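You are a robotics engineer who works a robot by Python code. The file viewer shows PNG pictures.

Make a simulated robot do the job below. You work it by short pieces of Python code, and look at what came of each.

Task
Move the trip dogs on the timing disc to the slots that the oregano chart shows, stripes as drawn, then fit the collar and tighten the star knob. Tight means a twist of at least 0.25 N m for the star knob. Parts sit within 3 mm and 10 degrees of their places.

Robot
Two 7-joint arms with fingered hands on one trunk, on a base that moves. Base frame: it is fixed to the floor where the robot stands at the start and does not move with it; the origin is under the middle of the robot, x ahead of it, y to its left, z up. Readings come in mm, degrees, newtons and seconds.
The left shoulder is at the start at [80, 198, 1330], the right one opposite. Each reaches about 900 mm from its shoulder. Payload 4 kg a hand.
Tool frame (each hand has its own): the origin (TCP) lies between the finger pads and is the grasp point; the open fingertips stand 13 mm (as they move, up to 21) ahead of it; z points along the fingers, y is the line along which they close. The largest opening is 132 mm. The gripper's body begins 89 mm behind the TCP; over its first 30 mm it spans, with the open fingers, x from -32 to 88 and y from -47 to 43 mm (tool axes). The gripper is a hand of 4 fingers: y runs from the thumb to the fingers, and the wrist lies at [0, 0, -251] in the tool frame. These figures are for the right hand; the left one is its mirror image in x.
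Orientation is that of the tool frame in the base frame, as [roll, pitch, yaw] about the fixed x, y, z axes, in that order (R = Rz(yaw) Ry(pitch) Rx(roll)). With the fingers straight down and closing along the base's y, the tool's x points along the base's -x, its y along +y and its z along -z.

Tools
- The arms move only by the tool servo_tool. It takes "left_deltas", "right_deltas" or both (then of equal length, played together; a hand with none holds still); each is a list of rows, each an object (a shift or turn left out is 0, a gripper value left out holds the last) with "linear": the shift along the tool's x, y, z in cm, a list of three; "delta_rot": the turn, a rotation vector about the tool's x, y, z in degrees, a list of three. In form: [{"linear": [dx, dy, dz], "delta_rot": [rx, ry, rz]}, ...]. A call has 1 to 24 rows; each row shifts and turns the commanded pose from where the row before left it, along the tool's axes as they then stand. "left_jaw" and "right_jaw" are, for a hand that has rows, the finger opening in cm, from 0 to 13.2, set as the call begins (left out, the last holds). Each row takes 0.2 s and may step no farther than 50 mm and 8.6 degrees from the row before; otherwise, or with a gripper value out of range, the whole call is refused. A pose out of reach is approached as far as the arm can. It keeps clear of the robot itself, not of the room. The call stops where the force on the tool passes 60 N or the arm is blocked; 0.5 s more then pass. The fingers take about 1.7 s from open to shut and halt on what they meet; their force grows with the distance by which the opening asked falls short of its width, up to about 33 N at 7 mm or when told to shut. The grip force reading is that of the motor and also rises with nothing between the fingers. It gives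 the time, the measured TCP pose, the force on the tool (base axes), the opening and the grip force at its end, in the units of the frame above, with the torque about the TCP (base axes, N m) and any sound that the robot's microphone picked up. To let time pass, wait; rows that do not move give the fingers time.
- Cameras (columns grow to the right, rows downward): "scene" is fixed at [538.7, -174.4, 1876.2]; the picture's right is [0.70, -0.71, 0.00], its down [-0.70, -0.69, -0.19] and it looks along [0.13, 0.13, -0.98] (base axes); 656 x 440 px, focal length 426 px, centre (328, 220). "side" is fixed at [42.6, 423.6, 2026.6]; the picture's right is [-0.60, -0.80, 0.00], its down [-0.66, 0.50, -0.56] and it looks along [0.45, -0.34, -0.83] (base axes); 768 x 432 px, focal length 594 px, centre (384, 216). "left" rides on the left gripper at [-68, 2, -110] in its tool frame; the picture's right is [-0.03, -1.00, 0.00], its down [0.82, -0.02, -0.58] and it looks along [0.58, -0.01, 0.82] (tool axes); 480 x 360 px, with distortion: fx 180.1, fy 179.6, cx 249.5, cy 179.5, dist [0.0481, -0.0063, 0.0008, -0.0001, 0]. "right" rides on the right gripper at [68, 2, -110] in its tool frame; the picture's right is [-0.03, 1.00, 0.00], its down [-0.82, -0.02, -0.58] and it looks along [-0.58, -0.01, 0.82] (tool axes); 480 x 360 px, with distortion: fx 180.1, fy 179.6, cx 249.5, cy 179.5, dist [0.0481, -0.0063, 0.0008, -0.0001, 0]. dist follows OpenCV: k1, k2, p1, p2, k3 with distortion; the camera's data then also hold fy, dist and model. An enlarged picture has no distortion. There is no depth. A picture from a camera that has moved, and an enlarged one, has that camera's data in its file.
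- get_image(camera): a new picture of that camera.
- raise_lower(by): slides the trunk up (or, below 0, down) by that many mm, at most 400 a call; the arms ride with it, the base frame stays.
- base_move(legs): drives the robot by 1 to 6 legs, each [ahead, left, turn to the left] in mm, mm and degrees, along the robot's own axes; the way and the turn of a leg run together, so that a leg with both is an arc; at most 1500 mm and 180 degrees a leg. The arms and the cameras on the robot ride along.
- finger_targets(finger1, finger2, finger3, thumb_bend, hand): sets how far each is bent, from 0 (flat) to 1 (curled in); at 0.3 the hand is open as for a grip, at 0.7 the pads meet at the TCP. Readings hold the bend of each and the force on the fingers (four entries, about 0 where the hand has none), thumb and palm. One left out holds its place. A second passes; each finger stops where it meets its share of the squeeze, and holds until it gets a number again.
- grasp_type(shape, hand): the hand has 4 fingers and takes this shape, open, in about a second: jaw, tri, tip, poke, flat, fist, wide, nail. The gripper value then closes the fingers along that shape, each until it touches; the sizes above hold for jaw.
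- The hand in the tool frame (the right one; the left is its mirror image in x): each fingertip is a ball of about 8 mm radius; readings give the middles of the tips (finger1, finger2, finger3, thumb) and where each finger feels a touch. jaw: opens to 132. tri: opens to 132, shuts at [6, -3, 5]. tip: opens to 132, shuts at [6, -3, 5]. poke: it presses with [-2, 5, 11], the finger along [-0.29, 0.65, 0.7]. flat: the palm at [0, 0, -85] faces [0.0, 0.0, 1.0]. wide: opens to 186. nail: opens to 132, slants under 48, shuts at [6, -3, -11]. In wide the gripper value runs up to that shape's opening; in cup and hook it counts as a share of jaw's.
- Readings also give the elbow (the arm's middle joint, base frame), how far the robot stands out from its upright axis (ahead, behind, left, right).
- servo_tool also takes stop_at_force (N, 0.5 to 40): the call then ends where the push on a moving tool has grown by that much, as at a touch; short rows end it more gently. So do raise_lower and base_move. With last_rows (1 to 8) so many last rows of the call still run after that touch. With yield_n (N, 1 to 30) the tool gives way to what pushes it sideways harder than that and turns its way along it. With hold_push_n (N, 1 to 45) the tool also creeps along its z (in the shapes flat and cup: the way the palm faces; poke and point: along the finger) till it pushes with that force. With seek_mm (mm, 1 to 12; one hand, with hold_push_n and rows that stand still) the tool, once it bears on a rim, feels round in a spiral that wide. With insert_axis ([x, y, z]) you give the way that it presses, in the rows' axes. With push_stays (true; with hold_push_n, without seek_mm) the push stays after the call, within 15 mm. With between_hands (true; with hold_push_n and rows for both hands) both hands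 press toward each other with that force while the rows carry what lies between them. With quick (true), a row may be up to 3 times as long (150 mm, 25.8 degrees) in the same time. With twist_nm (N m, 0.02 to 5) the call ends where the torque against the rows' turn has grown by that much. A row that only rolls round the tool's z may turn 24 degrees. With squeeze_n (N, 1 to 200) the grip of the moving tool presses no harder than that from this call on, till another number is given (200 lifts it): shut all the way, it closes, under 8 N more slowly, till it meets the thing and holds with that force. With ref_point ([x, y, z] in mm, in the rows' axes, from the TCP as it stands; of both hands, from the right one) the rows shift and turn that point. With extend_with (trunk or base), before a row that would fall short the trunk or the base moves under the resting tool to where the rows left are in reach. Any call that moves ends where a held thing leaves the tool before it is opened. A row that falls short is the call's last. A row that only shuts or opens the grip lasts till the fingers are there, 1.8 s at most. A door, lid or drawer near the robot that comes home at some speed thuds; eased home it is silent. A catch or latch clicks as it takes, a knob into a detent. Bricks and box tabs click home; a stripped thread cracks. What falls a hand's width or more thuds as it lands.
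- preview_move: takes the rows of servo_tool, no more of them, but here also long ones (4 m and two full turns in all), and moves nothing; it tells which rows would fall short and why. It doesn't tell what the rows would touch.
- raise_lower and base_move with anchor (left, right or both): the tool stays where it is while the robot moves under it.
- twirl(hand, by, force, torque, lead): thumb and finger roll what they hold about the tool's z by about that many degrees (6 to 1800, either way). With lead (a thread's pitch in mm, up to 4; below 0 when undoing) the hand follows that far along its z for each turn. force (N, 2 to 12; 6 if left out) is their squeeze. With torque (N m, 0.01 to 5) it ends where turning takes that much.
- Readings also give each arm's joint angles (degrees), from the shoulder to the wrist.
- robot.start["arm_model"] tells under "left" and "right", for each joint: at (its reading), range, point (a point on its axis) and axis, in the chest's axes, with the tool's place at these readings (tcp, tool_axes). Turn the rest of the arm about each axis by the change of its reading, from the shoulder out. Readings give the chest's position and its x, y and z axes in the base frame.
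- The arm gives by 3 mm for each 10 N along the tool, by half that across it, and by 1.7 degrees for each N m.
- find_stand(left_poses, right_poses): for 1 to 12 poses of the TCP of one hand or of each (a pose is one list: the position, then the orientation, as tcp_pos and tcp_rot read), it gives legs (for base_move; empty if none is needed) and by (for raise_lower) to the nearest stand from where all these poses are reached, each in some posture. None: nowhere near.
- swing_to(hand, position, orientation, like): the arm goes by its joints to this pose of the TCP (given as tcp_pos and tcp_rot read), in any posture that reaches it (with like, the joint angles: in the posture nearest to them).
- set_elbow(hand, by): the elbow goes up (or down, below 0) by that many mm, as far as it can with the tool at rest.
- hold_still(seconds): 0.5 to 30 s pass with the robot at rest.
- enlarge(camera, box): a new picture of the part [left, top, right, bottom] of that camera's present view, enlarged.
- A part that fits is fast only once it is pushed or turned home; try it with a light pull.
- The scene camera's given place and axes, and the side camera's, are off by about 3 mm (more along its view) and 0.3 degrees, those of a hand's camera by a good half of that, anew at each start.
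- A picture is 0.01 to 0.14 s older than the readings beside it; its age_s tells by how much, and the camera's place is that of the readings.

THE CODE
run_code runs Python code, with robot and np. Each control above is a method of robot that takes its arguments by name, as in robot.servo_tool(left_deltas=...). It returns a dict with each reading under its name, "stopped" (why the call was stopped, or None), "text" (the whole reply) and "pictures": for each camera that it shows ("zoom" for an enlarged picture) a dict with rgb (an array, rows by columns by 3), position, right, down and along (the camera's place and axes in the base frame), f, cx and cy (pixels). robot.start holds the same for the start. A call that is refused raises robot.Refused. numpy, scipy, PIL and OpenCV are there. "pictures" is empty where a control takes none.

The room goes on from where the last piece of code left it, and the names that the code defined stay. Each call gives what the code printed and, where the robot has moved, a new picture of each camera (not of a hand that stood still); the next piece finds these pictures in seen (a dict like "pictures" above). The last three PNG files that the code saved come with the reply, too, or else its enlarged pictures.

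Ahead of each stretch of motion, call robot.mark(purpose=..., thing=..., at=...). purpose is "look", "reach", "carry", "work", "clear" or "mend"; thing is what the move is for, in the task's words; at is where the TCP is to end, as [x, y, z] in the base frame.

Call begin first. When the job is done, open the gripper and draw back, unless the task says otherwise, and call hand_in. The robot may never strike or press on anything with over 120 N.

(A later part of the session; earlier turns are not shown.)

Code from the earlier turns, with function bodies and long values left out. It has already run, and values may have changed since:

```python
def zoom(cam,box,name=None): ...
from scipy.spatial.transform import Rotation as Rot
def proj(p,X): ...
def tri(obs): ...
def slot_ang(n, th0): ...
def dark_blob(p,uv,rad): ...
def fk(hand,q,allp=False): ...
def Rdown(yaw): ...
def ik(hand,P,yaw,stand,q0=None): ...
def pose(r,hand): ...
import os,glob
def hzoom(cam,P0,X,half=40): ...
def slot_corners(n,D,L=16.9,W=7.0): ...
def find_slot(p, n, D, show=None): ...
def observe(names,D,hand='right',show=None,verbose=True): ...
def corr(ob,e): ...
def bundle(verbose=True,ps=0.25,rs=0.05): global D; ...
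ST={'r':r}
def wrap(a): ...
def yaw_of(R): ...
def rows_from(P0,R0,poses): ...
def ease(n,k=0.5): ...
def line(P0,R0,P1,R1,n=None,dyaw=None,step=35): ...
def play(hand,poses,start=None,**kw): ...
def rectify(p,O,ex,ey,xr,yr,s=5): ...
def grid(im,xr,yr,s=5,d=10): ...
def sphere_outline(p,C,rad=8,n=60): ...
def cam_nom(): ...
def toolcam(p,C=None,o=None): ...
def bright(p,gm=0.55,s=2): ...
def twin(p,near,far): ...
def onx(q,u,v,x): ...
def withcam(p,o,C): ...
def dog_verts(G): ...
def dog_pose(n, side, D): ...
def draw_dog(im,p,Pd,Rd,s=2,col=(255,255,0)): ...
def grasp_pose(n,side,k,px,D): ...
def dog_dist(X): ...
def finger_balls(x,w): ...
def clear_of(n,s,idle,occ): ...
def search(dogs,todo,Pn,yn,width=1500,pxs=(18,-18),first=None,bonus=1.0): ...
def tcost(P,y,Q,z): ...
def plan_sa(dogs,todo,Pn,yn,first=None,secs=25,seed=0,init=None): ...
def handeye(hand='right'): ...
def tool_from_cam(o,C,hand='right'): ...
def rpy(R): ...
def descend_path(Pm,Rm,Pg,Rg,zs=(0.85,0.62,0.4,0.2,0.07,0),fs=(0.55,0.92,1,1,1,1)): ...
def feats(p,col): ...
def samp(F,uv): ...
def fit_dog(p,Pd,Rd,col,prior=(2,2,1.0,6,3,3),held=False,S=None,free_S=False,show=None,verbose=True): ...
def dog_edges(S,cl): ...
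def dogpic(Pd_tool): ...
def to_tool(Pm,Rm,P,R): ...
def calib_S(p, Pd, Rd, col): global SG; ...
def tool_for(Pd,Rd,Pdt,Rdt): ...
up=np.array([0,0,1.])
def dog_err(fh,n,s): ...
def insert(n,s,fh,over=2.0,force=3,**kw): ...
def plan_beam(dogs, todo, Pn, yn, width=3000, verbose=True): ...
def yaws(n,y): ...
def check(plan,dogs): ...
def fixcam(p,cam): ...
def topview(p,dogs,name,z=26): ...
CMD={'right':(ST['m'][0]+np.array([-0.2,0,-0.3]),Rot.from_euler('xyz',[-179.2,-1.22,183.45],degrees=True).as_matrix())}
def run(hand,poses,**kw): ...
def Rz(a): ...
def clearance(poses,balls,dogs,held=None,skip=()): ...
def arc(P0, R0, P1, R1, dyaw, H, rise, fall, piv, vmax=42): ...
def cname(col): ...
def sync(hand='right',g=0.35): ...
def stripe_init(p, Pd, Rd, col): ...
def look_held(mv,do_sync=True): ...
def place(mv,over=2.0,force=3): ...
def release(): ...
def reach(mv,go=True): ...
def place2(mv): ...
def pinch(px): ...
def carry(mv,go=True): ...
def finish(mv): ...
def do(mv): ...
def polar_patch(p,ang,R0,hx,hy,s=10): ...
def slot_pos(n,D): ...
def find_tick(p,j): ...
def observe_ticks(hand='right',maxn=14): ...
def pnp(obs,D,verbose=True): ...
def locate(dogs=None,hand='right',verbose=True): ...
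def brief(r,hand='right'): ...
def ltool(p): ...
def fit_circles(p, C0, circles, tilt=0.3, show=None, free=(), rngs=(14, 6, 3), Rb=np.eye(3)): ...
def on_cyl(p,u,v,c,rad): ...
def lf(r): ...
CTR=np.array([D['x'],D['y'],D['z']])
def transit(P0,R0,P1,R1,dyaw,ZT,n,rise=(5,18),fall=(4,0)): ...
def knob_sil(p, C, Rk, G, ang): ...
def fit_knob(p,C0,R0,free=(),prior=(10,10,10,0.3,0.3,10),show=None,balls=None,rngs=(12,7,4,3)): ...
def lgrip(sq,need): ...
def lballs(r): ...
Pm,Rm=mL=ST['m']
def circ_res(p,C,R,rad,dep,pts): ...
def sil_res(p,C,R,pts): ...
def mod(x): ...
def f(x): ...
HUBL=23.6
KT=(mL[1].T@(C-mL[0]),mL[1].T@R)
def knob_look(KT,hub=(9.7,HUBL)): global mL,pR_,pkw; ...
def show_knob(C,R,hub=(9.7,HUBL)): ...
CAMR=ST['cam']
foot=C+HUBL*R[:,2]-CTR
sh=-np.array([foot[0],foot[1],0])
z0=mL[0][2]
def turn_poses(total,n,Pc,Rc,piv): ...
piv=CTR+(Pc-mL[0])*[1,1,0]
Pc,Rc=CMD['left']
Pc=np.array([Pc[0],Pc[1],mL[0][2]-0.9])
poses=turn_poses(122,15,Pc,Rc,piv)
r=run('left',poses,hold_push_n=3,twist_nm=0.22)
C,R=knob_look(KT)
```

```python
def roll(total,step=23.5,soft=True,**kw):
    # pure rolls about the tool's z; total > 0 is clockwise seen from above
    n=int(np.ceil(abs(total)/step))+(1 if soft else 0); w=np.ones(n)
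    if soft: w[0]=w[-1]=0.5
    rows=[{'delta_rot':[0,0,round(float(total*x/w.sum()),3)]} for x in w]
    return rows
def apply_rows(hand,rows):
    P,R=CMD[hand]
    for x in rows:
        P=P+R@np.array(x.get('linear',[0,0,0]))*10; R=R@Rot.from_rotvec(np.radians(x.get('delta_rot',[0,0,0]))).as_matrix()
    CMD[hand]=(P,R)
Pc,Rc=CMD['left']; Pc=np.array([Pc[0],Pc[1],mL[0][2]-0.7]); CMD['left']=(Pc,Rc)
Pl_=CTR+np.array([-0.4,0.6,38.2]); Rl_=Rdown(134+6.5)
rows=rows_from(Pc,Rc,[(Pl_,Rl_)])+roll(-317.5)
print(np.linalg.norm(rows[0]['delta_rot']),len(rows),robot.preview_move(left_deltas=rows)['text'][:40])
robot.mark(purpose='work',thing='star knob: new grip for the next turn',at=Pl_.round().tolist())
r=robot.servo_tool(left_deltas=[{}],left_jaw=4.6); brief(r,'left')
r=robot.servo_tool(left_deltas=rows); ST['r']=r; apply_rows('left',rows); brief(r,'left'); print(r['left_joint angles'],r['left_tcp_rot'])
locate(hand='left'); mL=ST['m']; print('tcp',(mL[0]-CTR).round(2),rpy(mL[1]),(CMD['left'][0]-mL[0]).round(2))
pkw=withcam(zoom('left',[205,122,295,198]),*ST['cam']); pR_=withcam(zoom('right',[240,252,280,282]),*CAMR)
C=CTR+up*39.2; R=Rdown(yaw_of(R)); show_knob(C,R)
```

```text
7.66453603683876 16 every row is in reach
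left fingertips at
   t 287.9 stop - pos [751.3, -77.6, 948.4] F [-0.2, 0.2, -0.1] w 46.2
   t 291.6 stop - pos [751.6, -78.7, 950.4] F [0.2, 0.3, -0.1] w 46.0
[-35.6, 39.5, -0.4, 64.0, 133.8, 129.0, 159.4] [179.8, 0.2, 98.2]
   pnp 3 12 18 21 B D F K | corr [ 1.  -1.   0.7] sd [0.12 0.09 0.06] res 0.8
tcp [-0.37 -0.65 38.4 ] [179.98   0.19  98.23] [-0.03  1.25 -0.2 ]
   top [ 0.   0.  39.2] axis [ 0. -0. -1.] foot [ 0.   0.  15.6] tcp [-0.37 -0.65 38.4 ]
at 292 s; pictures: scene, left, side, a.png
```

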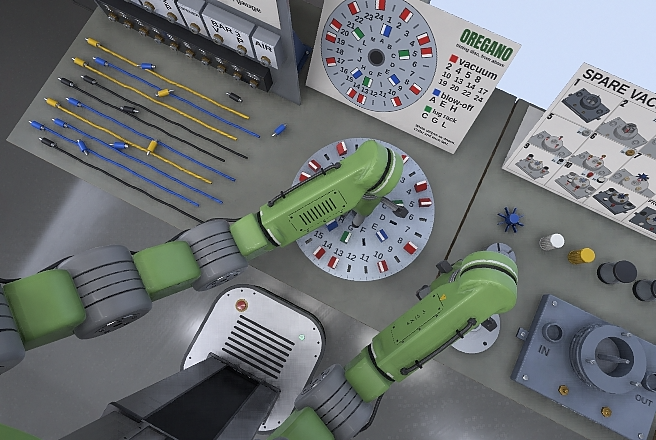

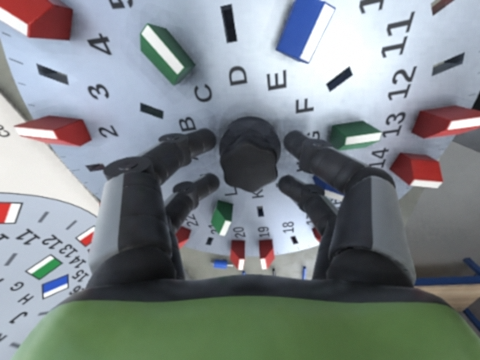

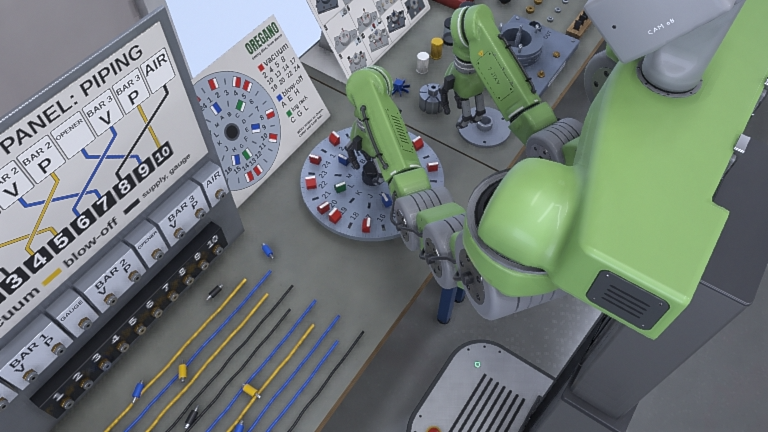

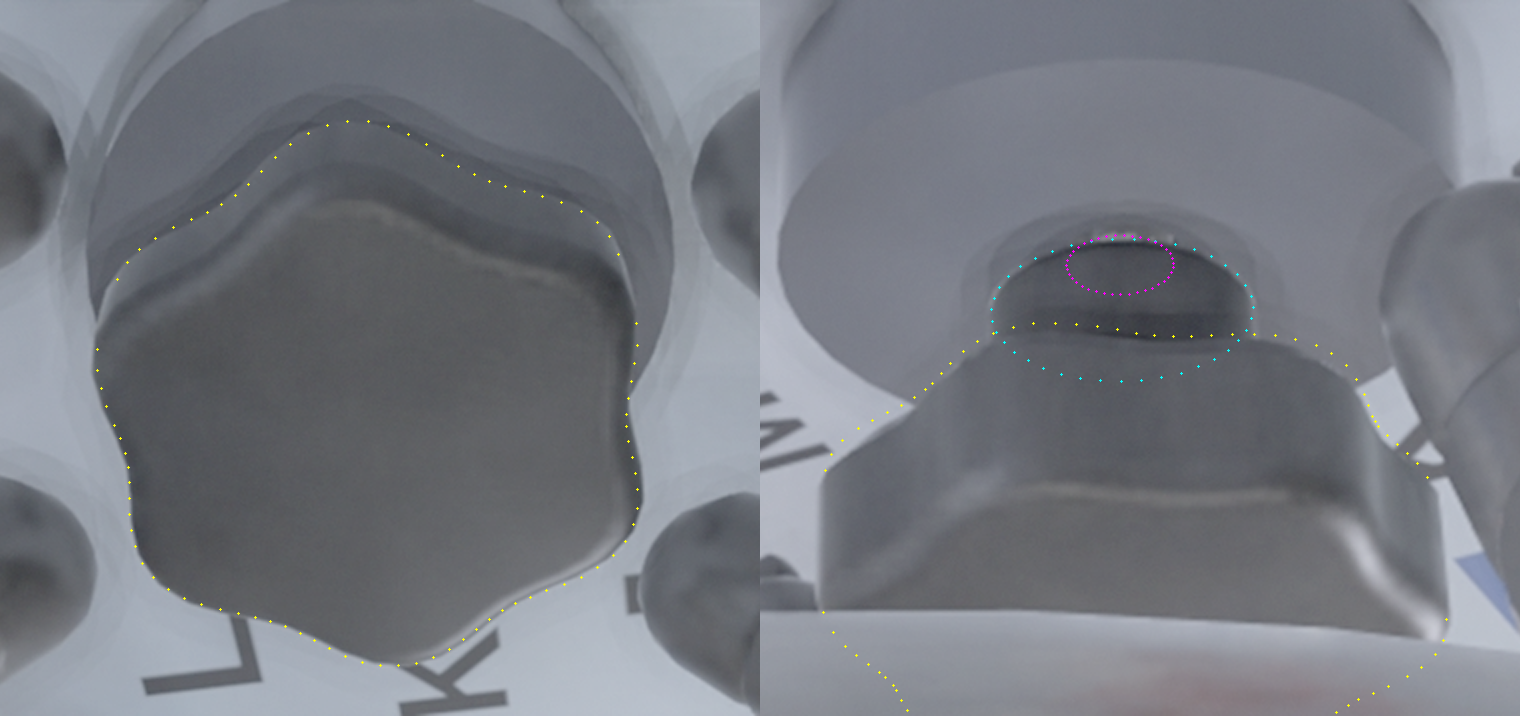

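```python
robot.mark(purpose='work',thing='star knob: screw it down',at=CMD['left'][0].round().tolist())
r=lgrip(12,22)
rows=roll(322); print(robot.preview_move(left_deltas=rows)['text'][:40])
r=robot.servo_tool(left_deltas=rows,twist_nm=0.2,hold_push_n=2); ST['r']=r; brief(r,'left'); lf(r); print(r['stopped'],r['left_joint angles'],r['left_tcp_rot'])
if not r['stopped']: apply_rows('left',rows)
def look2(top):
    global mL,pkw,pR_
    locate(hand='left',verbose=False); mL=ST['m']; print('tcp',(mL[0]-CTR).round(2),rpy(mL[1]),(CMD['left'][0]-mL[0]).round(2))
    pkw=withcam(zoom('left',[205,122,295,198]),*ST['cam']); pR_=withcam(zoom('right',[240,252,280,282]),*CAMR)
    show_knob(CTR+up*top,Rdown(KY))
KY=yaw_of(R)-322; look2(39.2-1.12)
```

```text
t 293.8 stop - pos [751.6, -78.3, 950.0] F [0.3, -0.1, 0.8] w 19.6
{'left_ft_torque': [-0.05, 0.0, -0.01], 'left_grasp_force': 9.9, 'left_finger forces': [9.4, 7.3, 7.1, 0.0, 8.0, 0.0], 'left_fingertips': [[-18.8, 18.8, 5.8], [18.1, 15.7, 5.0], [17.8, -18.8, 3.8], [-18.9, -15.8, 5.4]], 'left_touch': [[-16.2, 14.1, 5.4], [14.8, 11.6, 4.6], [16.6, -14.3, 5.0], [-16.4, -11.7, 5.1]]}
every row is in reach
left fingertips at
   t 297.2 stop - pos [752.4, -78.7, 947.3] F [-2.4, 0.3, 2.5] w 20.0
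{'left_ft_torque': [-0.02, -0.02, 0.06], 'left_grasp_force': 12.4, 'left_finger forces': [11.6, 10.8, 11.3, 0.1, 11.1, 0.0], 'left_fingertips': [[-18.8, 18.8, 5.8], [18.1, 15.7, 5.0], [17.8, -18.8, 3.8], [-18.9, -15.8, 5.4]], 'left_touch': [[-16.2, 14.2, 4.7], [14.7, 12.0, 4.5], [17.2, -14.1, 4.2], [-15.8, -11.8, 5.1]]}
None [-35.6, 28.7, 27.8, 41.0, 138.7, 120.6, -157.7] [-180.0, 0.0, 136.0]
tcp [ 0.06 -0.54 36.49] [-179.91   -0.14  136.36] [-0.46  1.14  1.71]
   top [ 0.    0.   38.08] axis [ 0. -0. -1.] foot [ 0.    0.   14.48] tcp [ 0.06 -0.54 36.49]
at 297 s; pictures: scene, left, side, a.png
```

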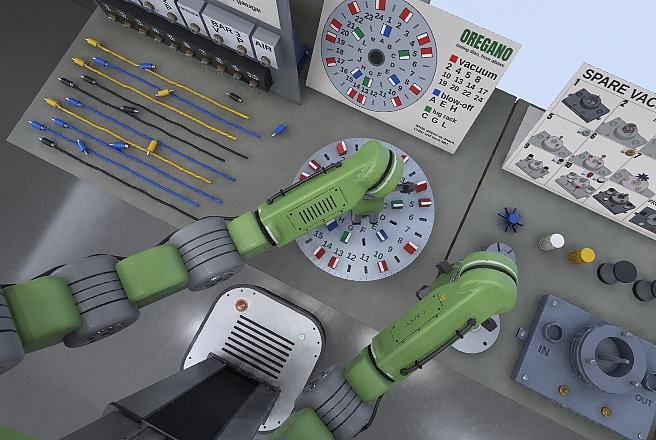

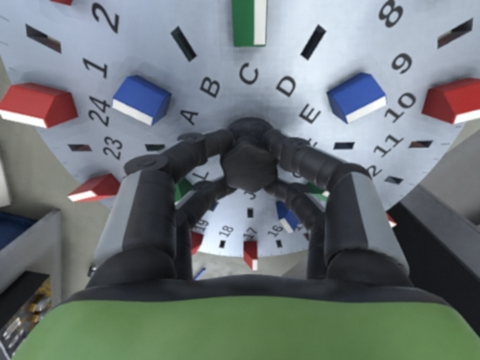

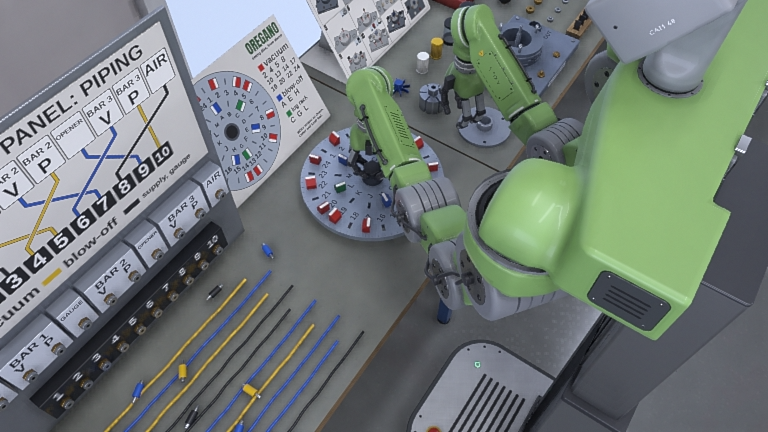

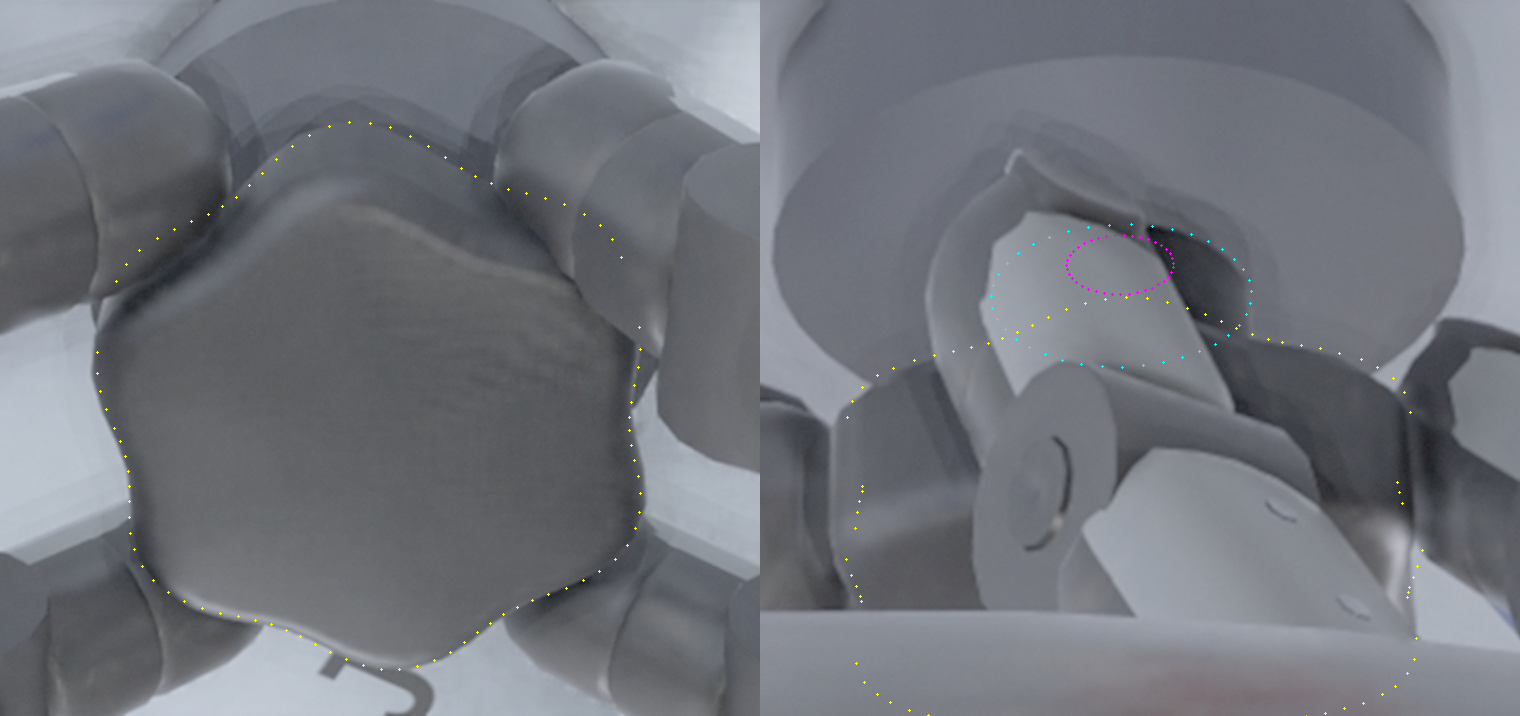

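```python
def stroke(back,fwd_rows,sq=12,need=22,twist=0.2,dz=0.0):
    global KY
    Pc,Rc=CMD['left']; CMD['left']=(np.array([Pc[0],Pc[1],mL[0][2]-0.6]),Rc)
    robot.mark(purpose='work',thing='star knob: new grip for the next turn',at=CMD['left'][0].round().tolist())
    r=robot.servo_tool(left_deltas=[{}],left_jaw=4.6)
    rows=[{'linear':[0,0,-dz/10],'delta_rot':[0,0,-8]}]+roll(-(back-8))
    r=robot.servo_tool(left_deltas=rows); ST['r']=r; apply_rows('left',rows); brief(r,'left'); assert r['stopped'] is None
    locate(hand='left',verbose=False); m=ST['m']; pw_=withcam(zoom('left',[205,122,295,198]),*ST['cam'])
    Ck,Rk_,_=fit_knob(pw_,CTR+up*TOP[0],Rdown(KY),prior=(.15,.15,3,.01,.01,10),rngs=(5,3,3)); print('   knob top over the disc',(Ck-CTR).round(2),'tcp',(m[0]-CTR).round(2))
    KY=yaw_of(Rk_); TOP[0]=(Ck-CTR)[2]
    robot.mark(purpose='work',thing='star knob: screw it down',at=CMD['left'][0].round().tolist())
    lgrip(sq,need); y0=ST['r']['left_tcp_rot'][2]
    r=robot.servo_tool(left_deltas=fwd_rows,twist_nm=twist,hold_push_n=2); ST['r']=r; brief(r,'left'); lf(r); print(r['stopped'],r['left_joint angles'],r['left_tcp_rot'])
    tot=sum(x['delta_rot'][2] for x in fwd_rows); done=tot+wrap(y0-r['left_tcp_rot'][2]-tot) if not r['stopped'] else (y0-r['left_tcp_rot'][2])%360
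    apply_rows('left',[{'delta_rot':[0,0,tot if not r['stopped'] else done]}]); KY-=done; TOP[0]-=1.25*done/360; print('turned',round(done,1))
    look2(TOP[0]); return r
TOP=[38.08]
r=stroke(300,roll(303),dz=1.0)
```

```text
t 301.9 stop - pos [750.8, -77.4, 949.4] F [-0.2, 0.5, -0.2] w 45.5
   knob fit: top [751.77 -79.41 952.04] rot [ 0.   -0.   -1.52] {} n 99 median px 0.42
   knob top over the disc [-0.31 -1.27 39.6 ] tcp [-0.87 -0.39 36.87]
   t 303.8 stop - pos [751.1, -77.4, 947.5] F [-0.2, -0.6, 0.9] w 20.4
{'left_ft_torque': [0.03, -0.01, 0.05], 'left_grasp_force': 10.2, 'left_finger forces': [8.5, 6.5, 7.8, 0.0, 7.3, 0.0], 'left_fingertips': [[-17.6, 20.4, 4.2], [18.4, 16.4, 5.2], [18.5, -18.5, 5.7], [-19.2, -16.0, 4.9]], 'left_touch': [[-16.0, 14.9, 5.0], [14.6, 13.3, 4.5], [16.5, -13.4, 5.2], [-15.1, -12.6, 5.6]]}
   t 307.1 stop - pos [750.4, -80.0, 945.7] F [-0.3, -1.9, 1.9] w 19.5
{'left_ft_torque': [-0.04, 0.01, 0.07], 'left_grasp_force': 11.8, 'left_finger forces': [11.6, 10.0, 10.7, 0.1, 12.1, 0.0], 'left_fingertips': [[-17.6, 20.4, 4.2], [17.3, 17.2, 3.4], [18.5, -18.5, 5.7], [-19.2, -16.0, 4.9]], 'left_touch': [[-16.7, 14.7, 5.2], [15.6, 12.5, 3.6], [15.8, -12.9, 5.1], [-15.1, -12.2, 5.4]]}
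None [-35.7, 27.2, 31.8, 37.3, 140.0, 118.5, -159.3] [-180.0, -0.1, 133.1]
turned 302.9
tcp [-0.36 -1.15 34.9 ] [-179.96   -0.    133.22] [-0.04  1.75  2.  ]
   top [ 0.    0.   38.55] axis [ 0.  0. -1.] foot [ 0.    0.   14.95] tcp [-0.36 -1.15 34.9 ]
at 307 s; pictures: scene, side, a.png
```

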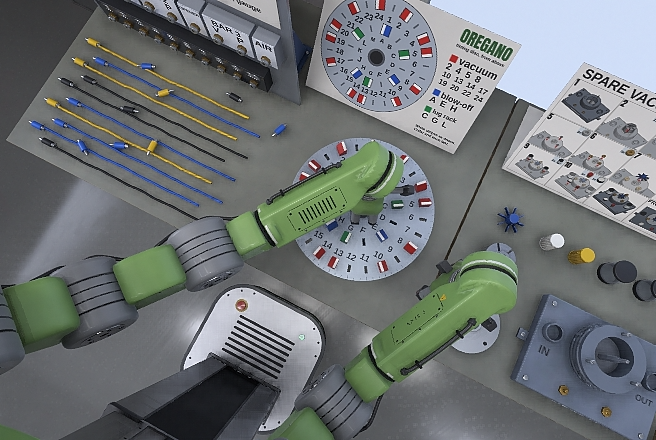

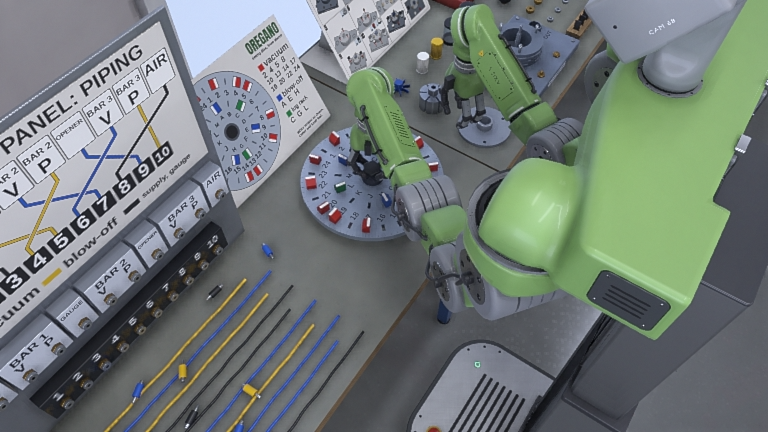

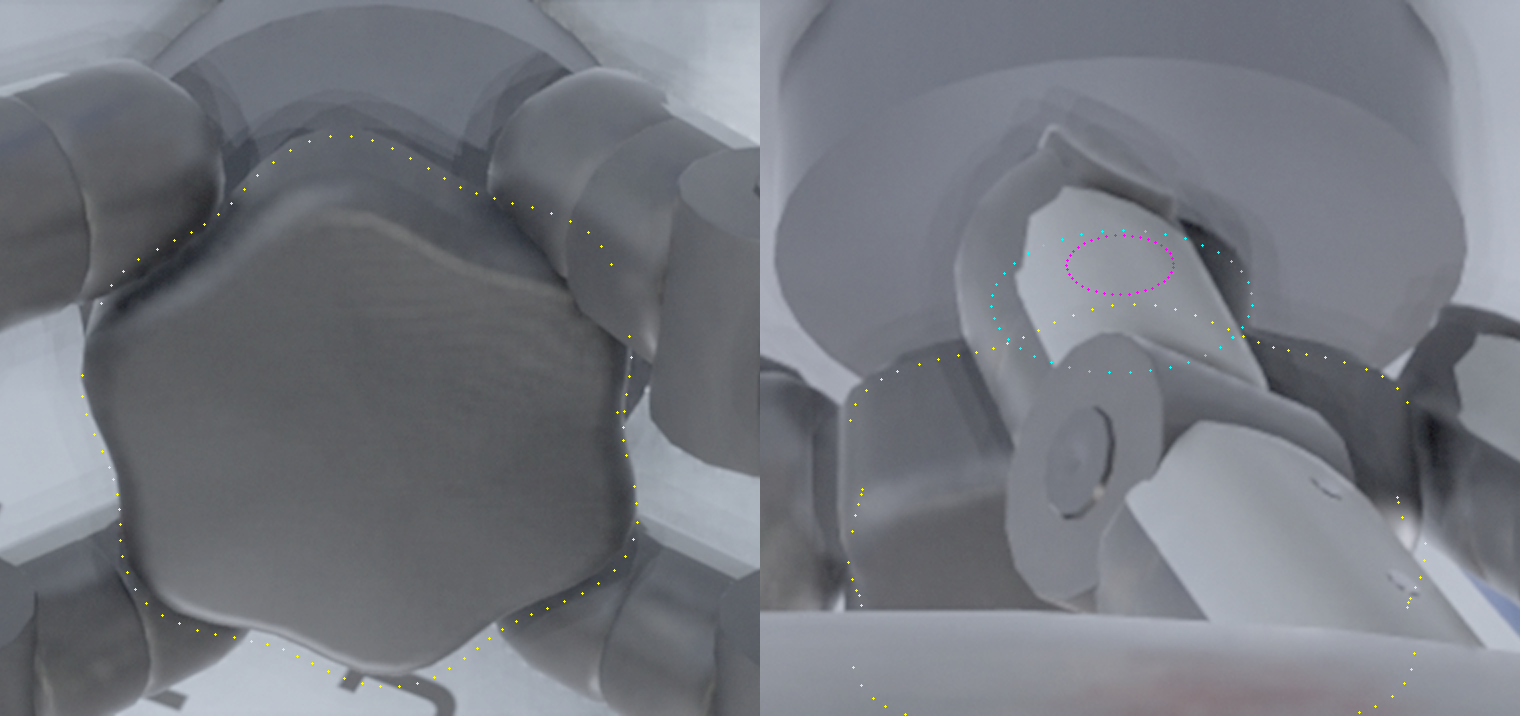

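```python
def stroke(back,fwd_rows,sq=12,need=22,twist=0.2,dz=0.0):
    global KY
    Pc,Rc=CMD['left']; CMD['left']=(np.array([Pc[0],Pc[1],mL[0][2]-0.6]),Rc)
    robot.mark(purpose='work',thing='star knob: new grip for the next turn',at=CMD['left'][0].round().tolist())
    r=robot.servo_tool(left_deltas=[{}],left_jaw=4.6)
    sh=Rc.T@np.array([0.2,0.5,dz])/10
    rows=[{'linear':sh.round(4).tolist(),'delta_rot':[0,0,-8]}]+roll(-(back-8))
    r=robot.servo_tool(left_deltas=rows); ST['r']=r; apply_rows('left',rows); brief(r,'left'); assert r['stopped'] is None
    look2(TOP[0]); os.replace('a.png','b.png')
    robot.mark(purpose='work',thing='star knob: screw it down',at=CMD['left'][0].round().tolist())
    lgrip(sq,need); y0=ST['r']['left_tcp_rot'][2]
    r=robot.servo_tool(left_deltas=fwd_rows,twist_nm=twist,hold_push_n=2); ST['r']=r; brief(r,'left'); lf(r); print(r['stopped'],r['left_joint angles'],r['left_tcp_rot'])
    tot=sum(x['delta_rot'][2] for x in fwd_rows); done=tot+wrap(y0-r['left_tcp_rot'][2]-tot) if not r['stopped'] else (y0-r['left_tcp_rot'][2])%360
    apply_rows('left',[{'delta_rot':[0,0,tot if not r['stopped'] else done]}]); KY-=done; TOP[0]-=1.25*done/360; print('turned',round(done,1))
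    look2(TOP[0]); return r
TOP=[37.03]
rows=[{'delta_rot':[0,0,a]} for a in [12]+[23.5]*8+[19,16,14,12,12,12,10,8]]; print(sum(x['delta_rot'][2] for x in rows))
r=stroke(300,rows,dz=1.8)
```

```text
303.0
   t 311.8 stop - pos [752.6, -78.0, 948.5] F [0.1, -0.4, -0.1] w 46.1
tcp [-0.38  0.37 36.09] [-179.8    -0.08   73.53] [0.18 0.73 0.01]
   top [ 0.    0.   37.03] axis [ 0.  0. -1.] foot [ 0.    0.   13.43] tcp [-0.38  0.37 36.09]
   t 314.4 stop - pos [751.8, -77.3, 945.9] F [-0.2, 0.9, -0.6] w 20.9
{'left_ft_torque': [-0.03, 0.01, 0.0], 'left_grasp_force': 12.5, 'left_finger forces': [10.6, 9.6, 9.6, 0.0, 10.2, 0.0], 'left_fingertips': [[-17.9, 20.3, 5.8], [18.2, 16.2, 5.3], [17.8, -18.1, 4.2], [-19.3, -15.7, 5.5]], 'left_touch': [[-16.6, 14.4, 5.0], [15.1, 11.4, 5.2], [16.2, -13.0, 4.2], [-16.2, -11.2, 5.2]]}
   t 318.4 stop - pos [751.2, -77.7, 945.5] F [-2.9, 0.8, 3.3] w 19.9
{'left_ft_torque': [0.0, 0.04, 0.02], 'left_grasp_force': 11.5, 'left_finger forces': [11.1, 10.8, 11.4, 0.0, 11.9, 0.0], 'left_fingertips': [[-17.3, 19.3, 5.2], [18.2, 16.2, 5.3], [17.6, -18.1, 4.8], [-18.4, -17.1, 4.9]], 'left_touch': [[-15.9, 14.2, 4.5], [14.5, 11.4, 3.6], [15.8, -13.8, 4.5], [-16.7, -12.7, 4.9]]}
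None [-35.5, 26.9, 33.7, 34.8, 140.8, 117.3, -161.8] [-179.8, 0.0, 130.0]
turned 303.2
tcp [-0.28 -0.14 34.28] [-179.79   -0.02  130.22] [0.08 1.24 1.81]
   top [ 0.    0.   35.98] axis [-0.  0. -1.] foot [ 0.    0.   12.38] tcp [-0.28 -0.14 34.28]
at 318 s; pictures: scene, side, b.png, a.png
```

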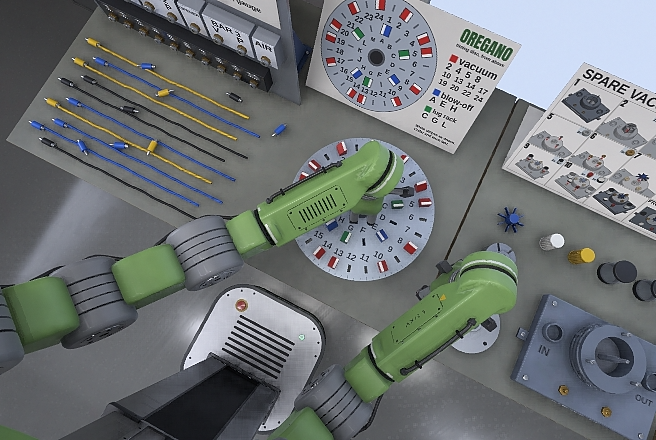

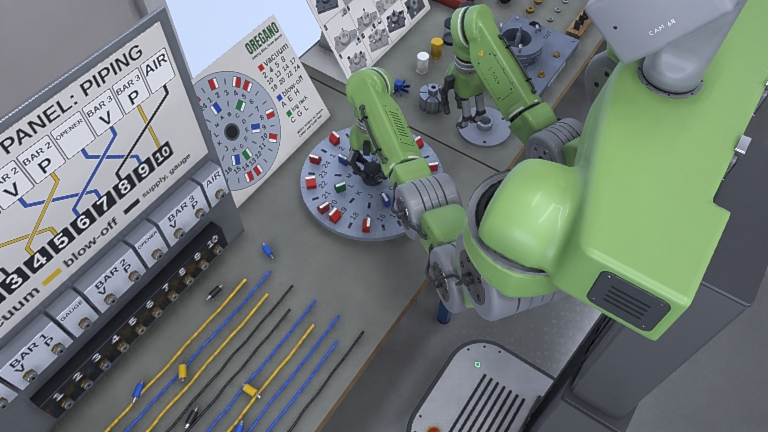

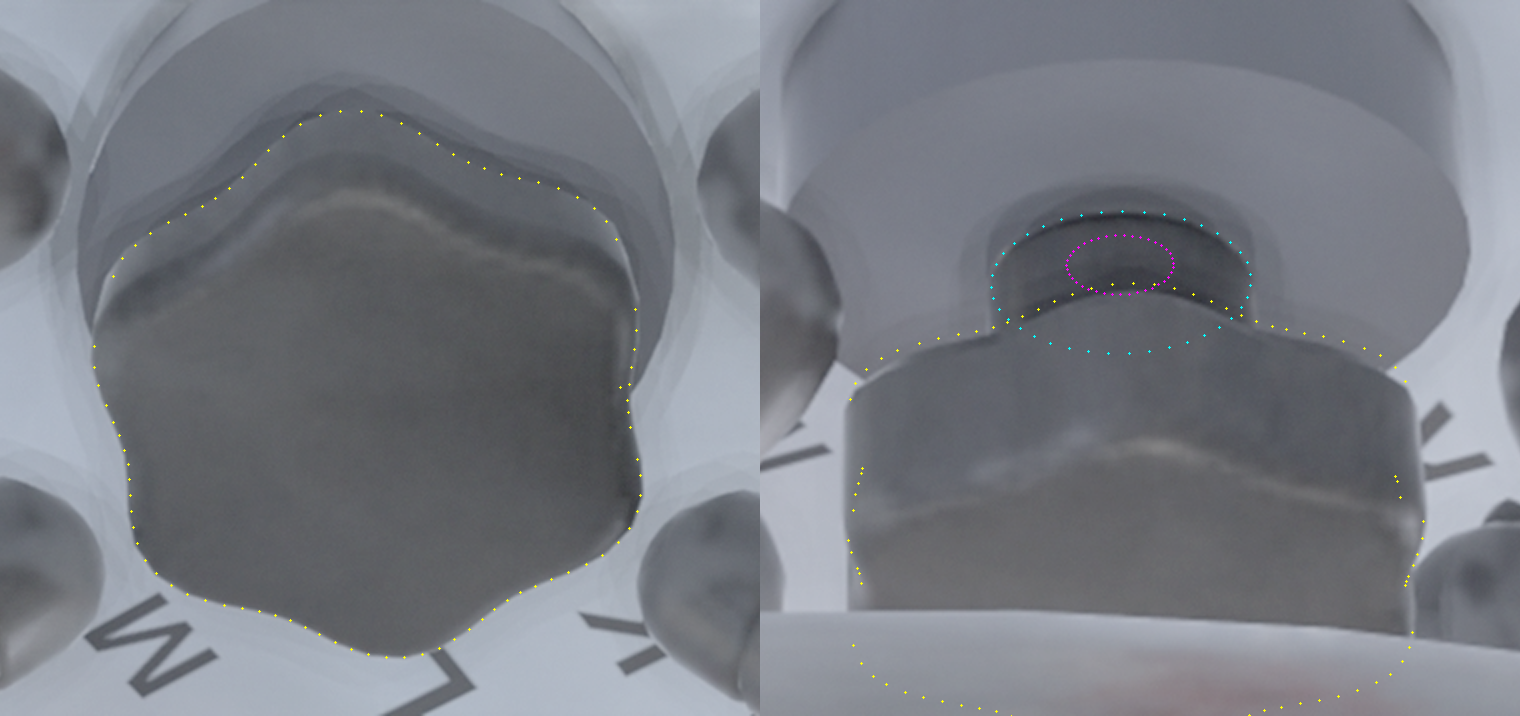

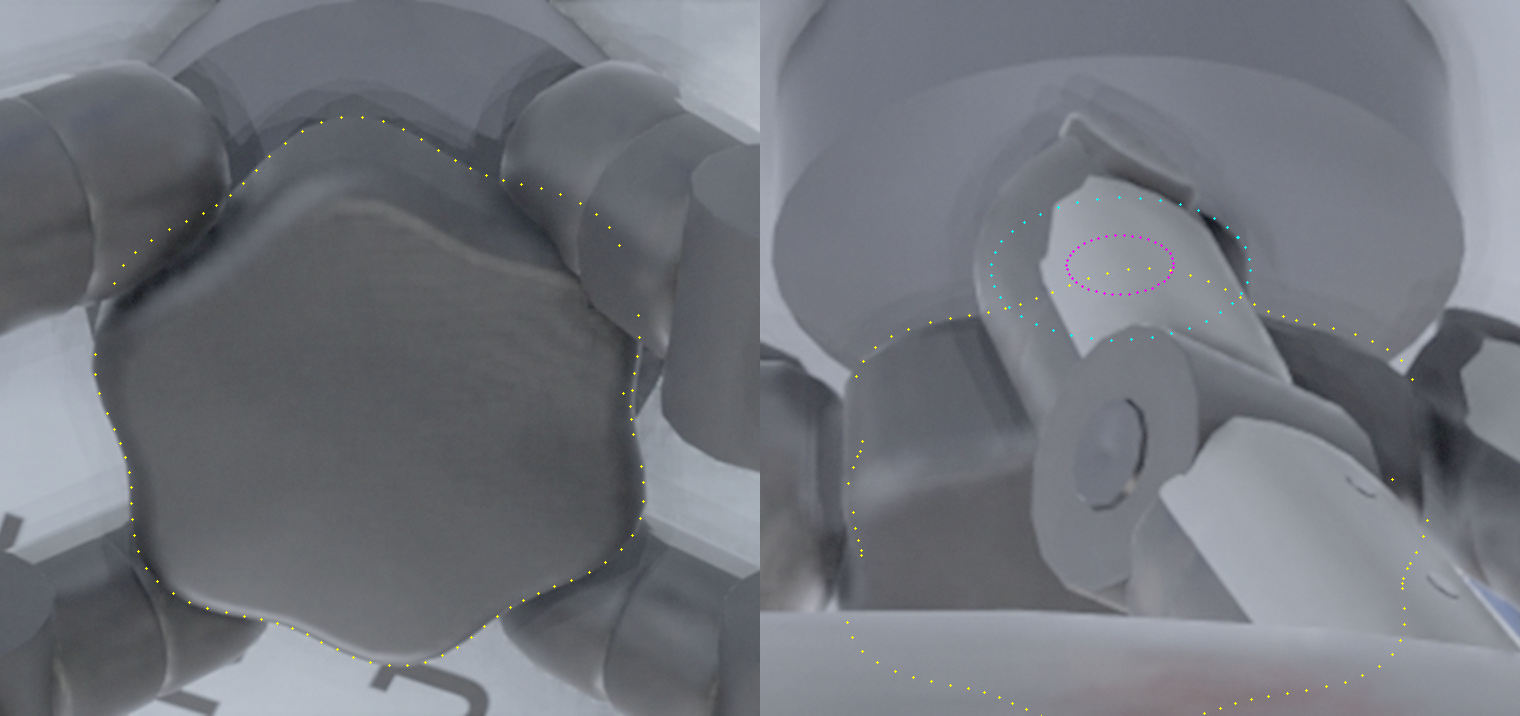

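```python
r=stroke(240,[{'delta_rot':[0,0,8]}]*24,sq=14,need=28,twist=0.14,dz=1.6)
print(r['text'])
```

```text
t 323.4 stop - pos [751.8, -78.0, 946.3] F [0.2, 1.2, 0.7] w 46.0
tcp [-0.81  1.6  33.98] [179.98  -0.21  10.35] [ 0.81 -0.    1.31]
   top [ 0.    0.   35.98] axis [-0.  0. -1.] foot [ 0.    0.   12.38] tcp [-0.81  1.6  33.98]
   t 325.7 stop - pos [751.9, -78.0, 946.1] F [-0.7, -0.6, 0.6] w 19.3
{'left_ft_torque': [-0.01, -0.03, 0.07], 'left_grasp_force': 9.6, 'left_finger forces': [9.9, 8.2, 8.6, 0.0, 8.3, 0.1], 'left_fingertips': [[-18.4, 20.3, 4.6], [17.6, 18.2, 4.9], [18.4, -17.1, 4.6], [-19.2, -16.4, 4.7]], 'left_touch': [[-15.7, 14.7, 5.4], [15.1, 12.9, 4.1], [16.4, -11.3, 5.0], [-15.2, -11.0, 5.6]]}
   t 331.0 stop - pos [750.8, -79.8, 943.4] F [-4.2, -5.2, 2.2] w 19.3
{'left_ft_torque': [-0.09, 0.01, 0.06], 'left_grasp_force': 14.1, 'left_finger forces': [12.8, 13.3, 15.0, 0.0, 15.8, 0.0], 'left_fingertips': [[-18.6, 18.8, 5.4], [17.7, 17.2, 3.4], [17.7, -18.3, 5.1], [-18.4, -16.5, 4.5]], 'left_touch': [[-15.5, 13.8, 5.2], [15.6, 12.4, 3.8], [16.6, -13.2, 5.0], [-14.9, -11.3, 5.3]]}
None [-35.4, 28.6, 28.6, 39.2, 140.2, 118.8, -115.1] [-179.5, -0.2, 177.7]
turned 192.4
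tcp [ 0.8  -1.01 32.47] [-179.57   -0.21  177.83] [-0.8   2.61  2.81]
   top [ 0.    0.   35.31] axis [ 0. -0. -1.] foot [ 0.    0.   11.71] tcp [ 0.8  -1.01 32.47]
t: 331.0
left_tcp_pos: [750.8, -79.8, 943.4]
left_tcp_rot: [-179.5, -0.2, 177.7]
left_force: [-4.2, -5.2, 2.2]
left_ft_torque: [-0.09, 0.01, 0.06]
left_width: 19.3
left_grasp_force: 14.1
left_shape: jaw
left_bend: [0.64, 0.65, 0.64, 0.65]
left_finger forces: [12.8, 13.3, 15.0, 0.0, 15.8, 0.0]
left_fingertips: [[-18.6, 18.8, 5.4], [17.7, 17.2, 3.4], [17.7, -18.3, 5.1], [-18.4, -16.5, 4.5]]
left_touch: [[-15.5, 13.8, 5.2], [15.6, 12.4, 3.8], [16.6, -13.2, 5.0], [-14.9, -11.3, 5.3]]
left_joint angles: [-35.4, 28.6, 28.6, 39.2, 140.2, 118.8, -115.1]
left_elbow: [457.3, 14.5, 1199.5]
right_tcp_pos: [727.7, -321.5, 995.1]
right_tcp_rot: [179.8, 0.2, -98.0]
right_force: [-0.5, -0.2, 0.0]
right_ft_torque: [0.02, 0.01, 0.01]
right_width: 37.0
right_grasp_force: 0.0
right_shape: tip
right_bend: [0.59, 0.6, 0.6, 0.59]
right_finger forces: [0.1, 0.0, 0.0, 0.1, 0.0, 0.1]
right_fingertips: [[17.6, 26.0, 4.8], [-17.9, 24.9, 5.4], [-18.0, -25.2, 5.2], [19.4, -25.8, 4.6]]
right_joint angles: [23.0, -21.5, 67.0, 68.3, 117.7, 150.6, -59.4]
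right_elbow: [434.3, -296.0, 1156.1]
left joints allow a turn about the tool's z of: [60.0, -290.0]
trunk travel left (down, up): [-816.0, 24.0]
robot x, y, heading: [211.8, -126.4, 18.0]
stands out: [621.0, 275.0, 290.0, 436.0]
chest position: [215.5, -127.2, 1404.9]
chest axes: [[0.9505, 0.3108, -0.0011], [-0.3108, 0.9505, 0.0018], [0.0016, -0.0014, 1.0]]
at 331 s; pictures: scene, left, side, b.png, a.png
```

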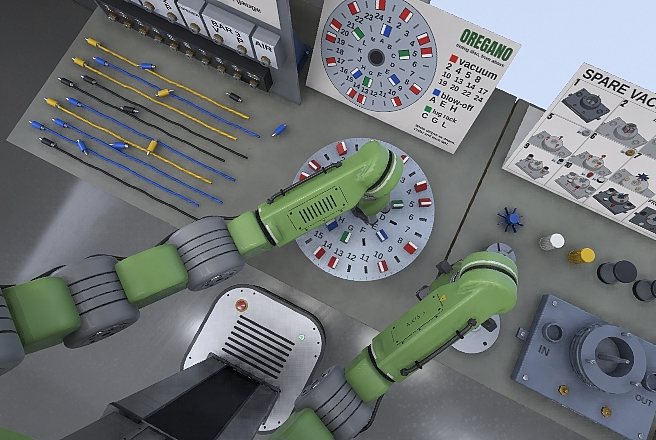

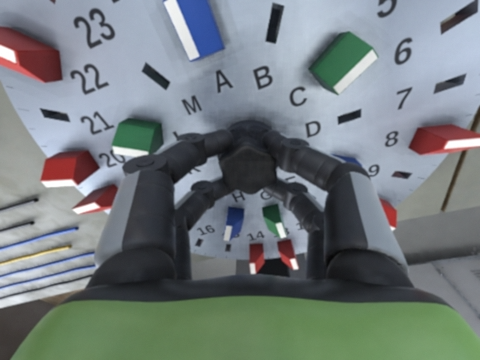

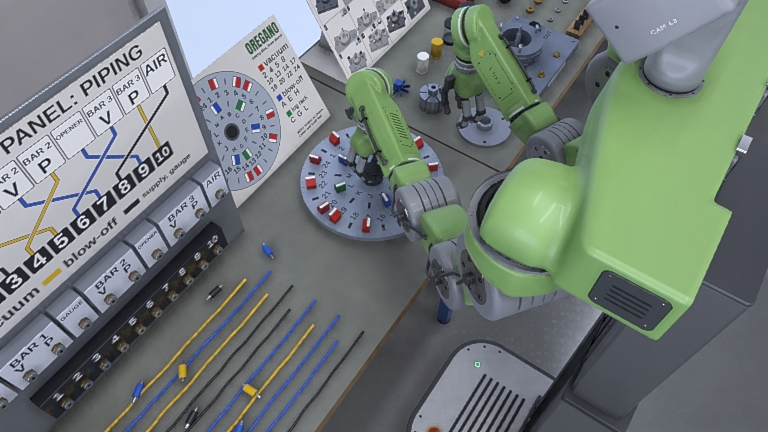

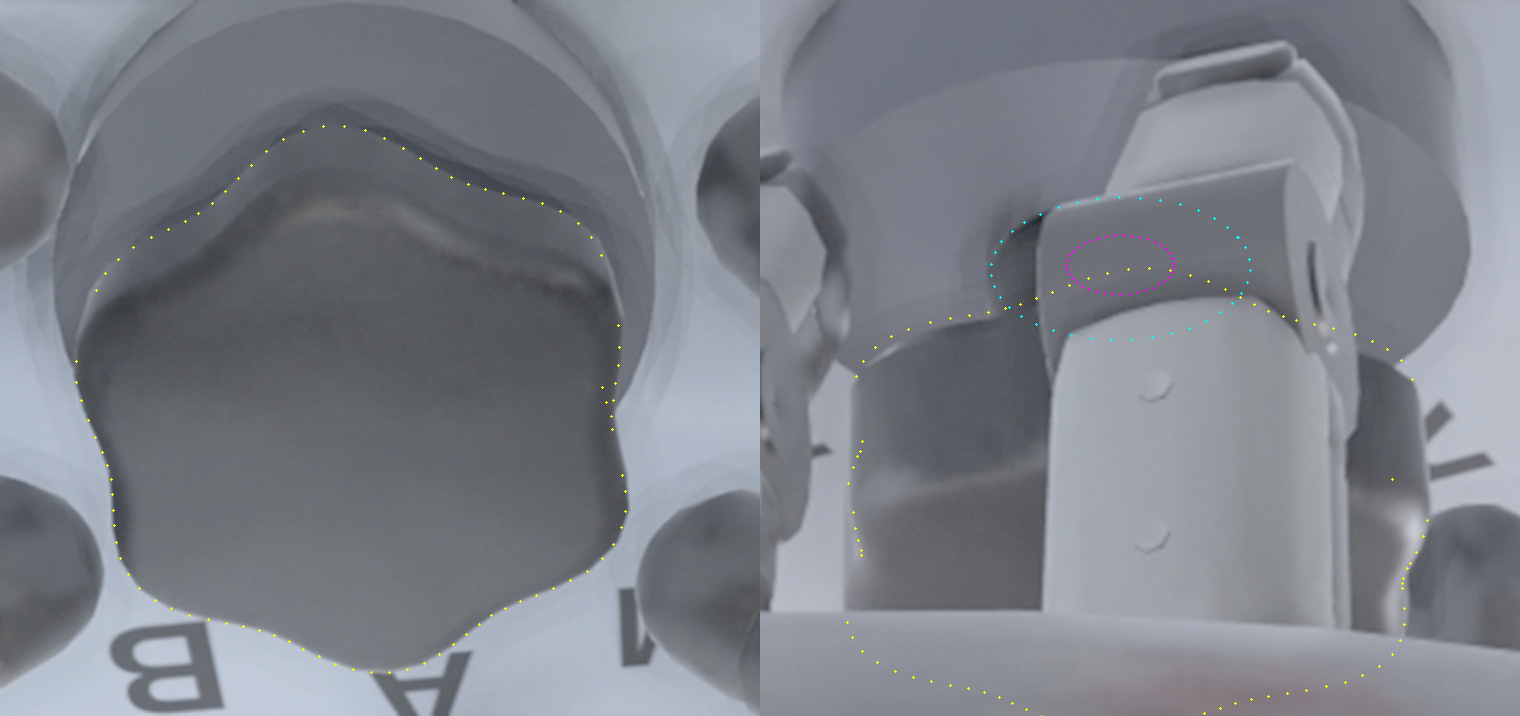

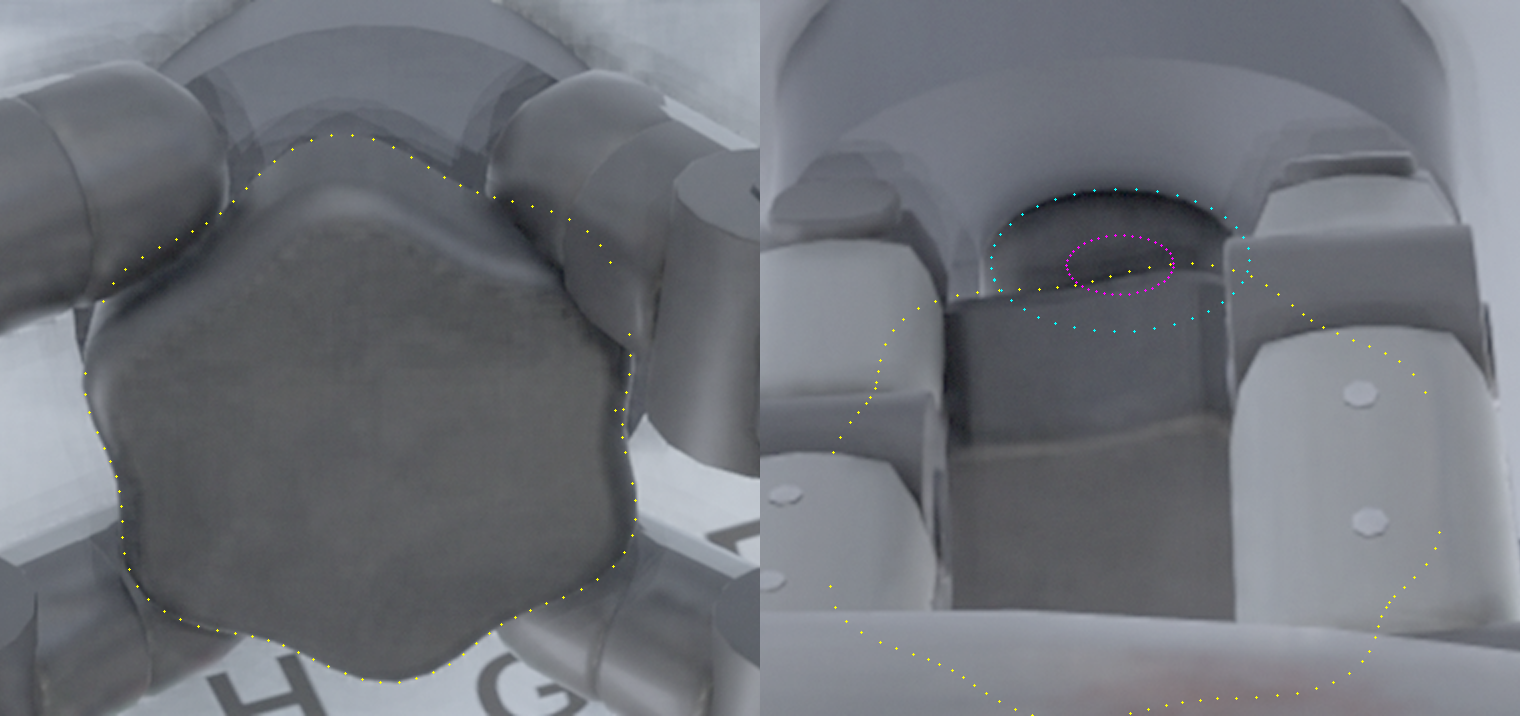

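```python
Pc,Rc=CMD['left']; sh=Rc.T@np.array([-0.6,-0.8,0])/10
rows=[{'linear':sh.round(4).tolist(),'delta_rot':[0,0,4]}]+[{'delta_rot':[0,0,4.2]}]*11
print(robot.preview_move(left_deltas=rows)['text'][:40]); y0=ST['r']['left_tcp_rot'][2]
r=robot.servo_tool(left_deltas=rows,twist_nm=0.3,hold_push_n=2); ST['r']=r; brief(r,'left'); lf(r); print(r['stopped'],r['left_joint angles'],r['left_tcp_rot'])
done=(y0-r['left_tcp_rot'][2])%360; print(done)
apply_rows('left',[{'linear':sh.tolist(),'delta_rot':[0,0,done]}]); KY-=done; TOP[0]-=1.25*done/360; look2(TOP[0])
```

```text
every row is in reach
left fingertips at
   t 333.9 stop - pos [750.3, -79.4, 943.4] F [-3.5, -1.4, -0.1] w 19.3
{'left_ft_torque': [-0.06, 0.02, 0.17], 'left_grasp_force': 14.2, 'left_finger forces': [13.0, 13.5, 14.0, 0.0, 16.1, 0.1], 'left_fingertips': [[-18.6, 18.8, 5.4], [17.7, 17.2, 3.4], [17.7, -18.3, 5.1], [-18.4, -14.4, 5.3]], 'left_touch': [[-16.9, 14.2, 5.2], [14.5, 12.8, 4.2], [17.2, -13.4, 4.8], [-15.0, -12.4, 5.0]]}
None [-35.5, 27.4, 33.9, 33.4, 141.3, 116.5, -163.3] [-179.5, -0.1, 128.2]
49.5
tcp [-0.28 -1.07 32.42] [-179.48   -0.13  128.25] [-0.32  1.87  2.86]
   top [ 0.    0.   35.14] axis [-0. -0. -1.] foot [ 0.    0.   11.54] tcp [-0.28 -1.07 32.42]
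at 334 s; pictures: scene, left, side, a.png
```

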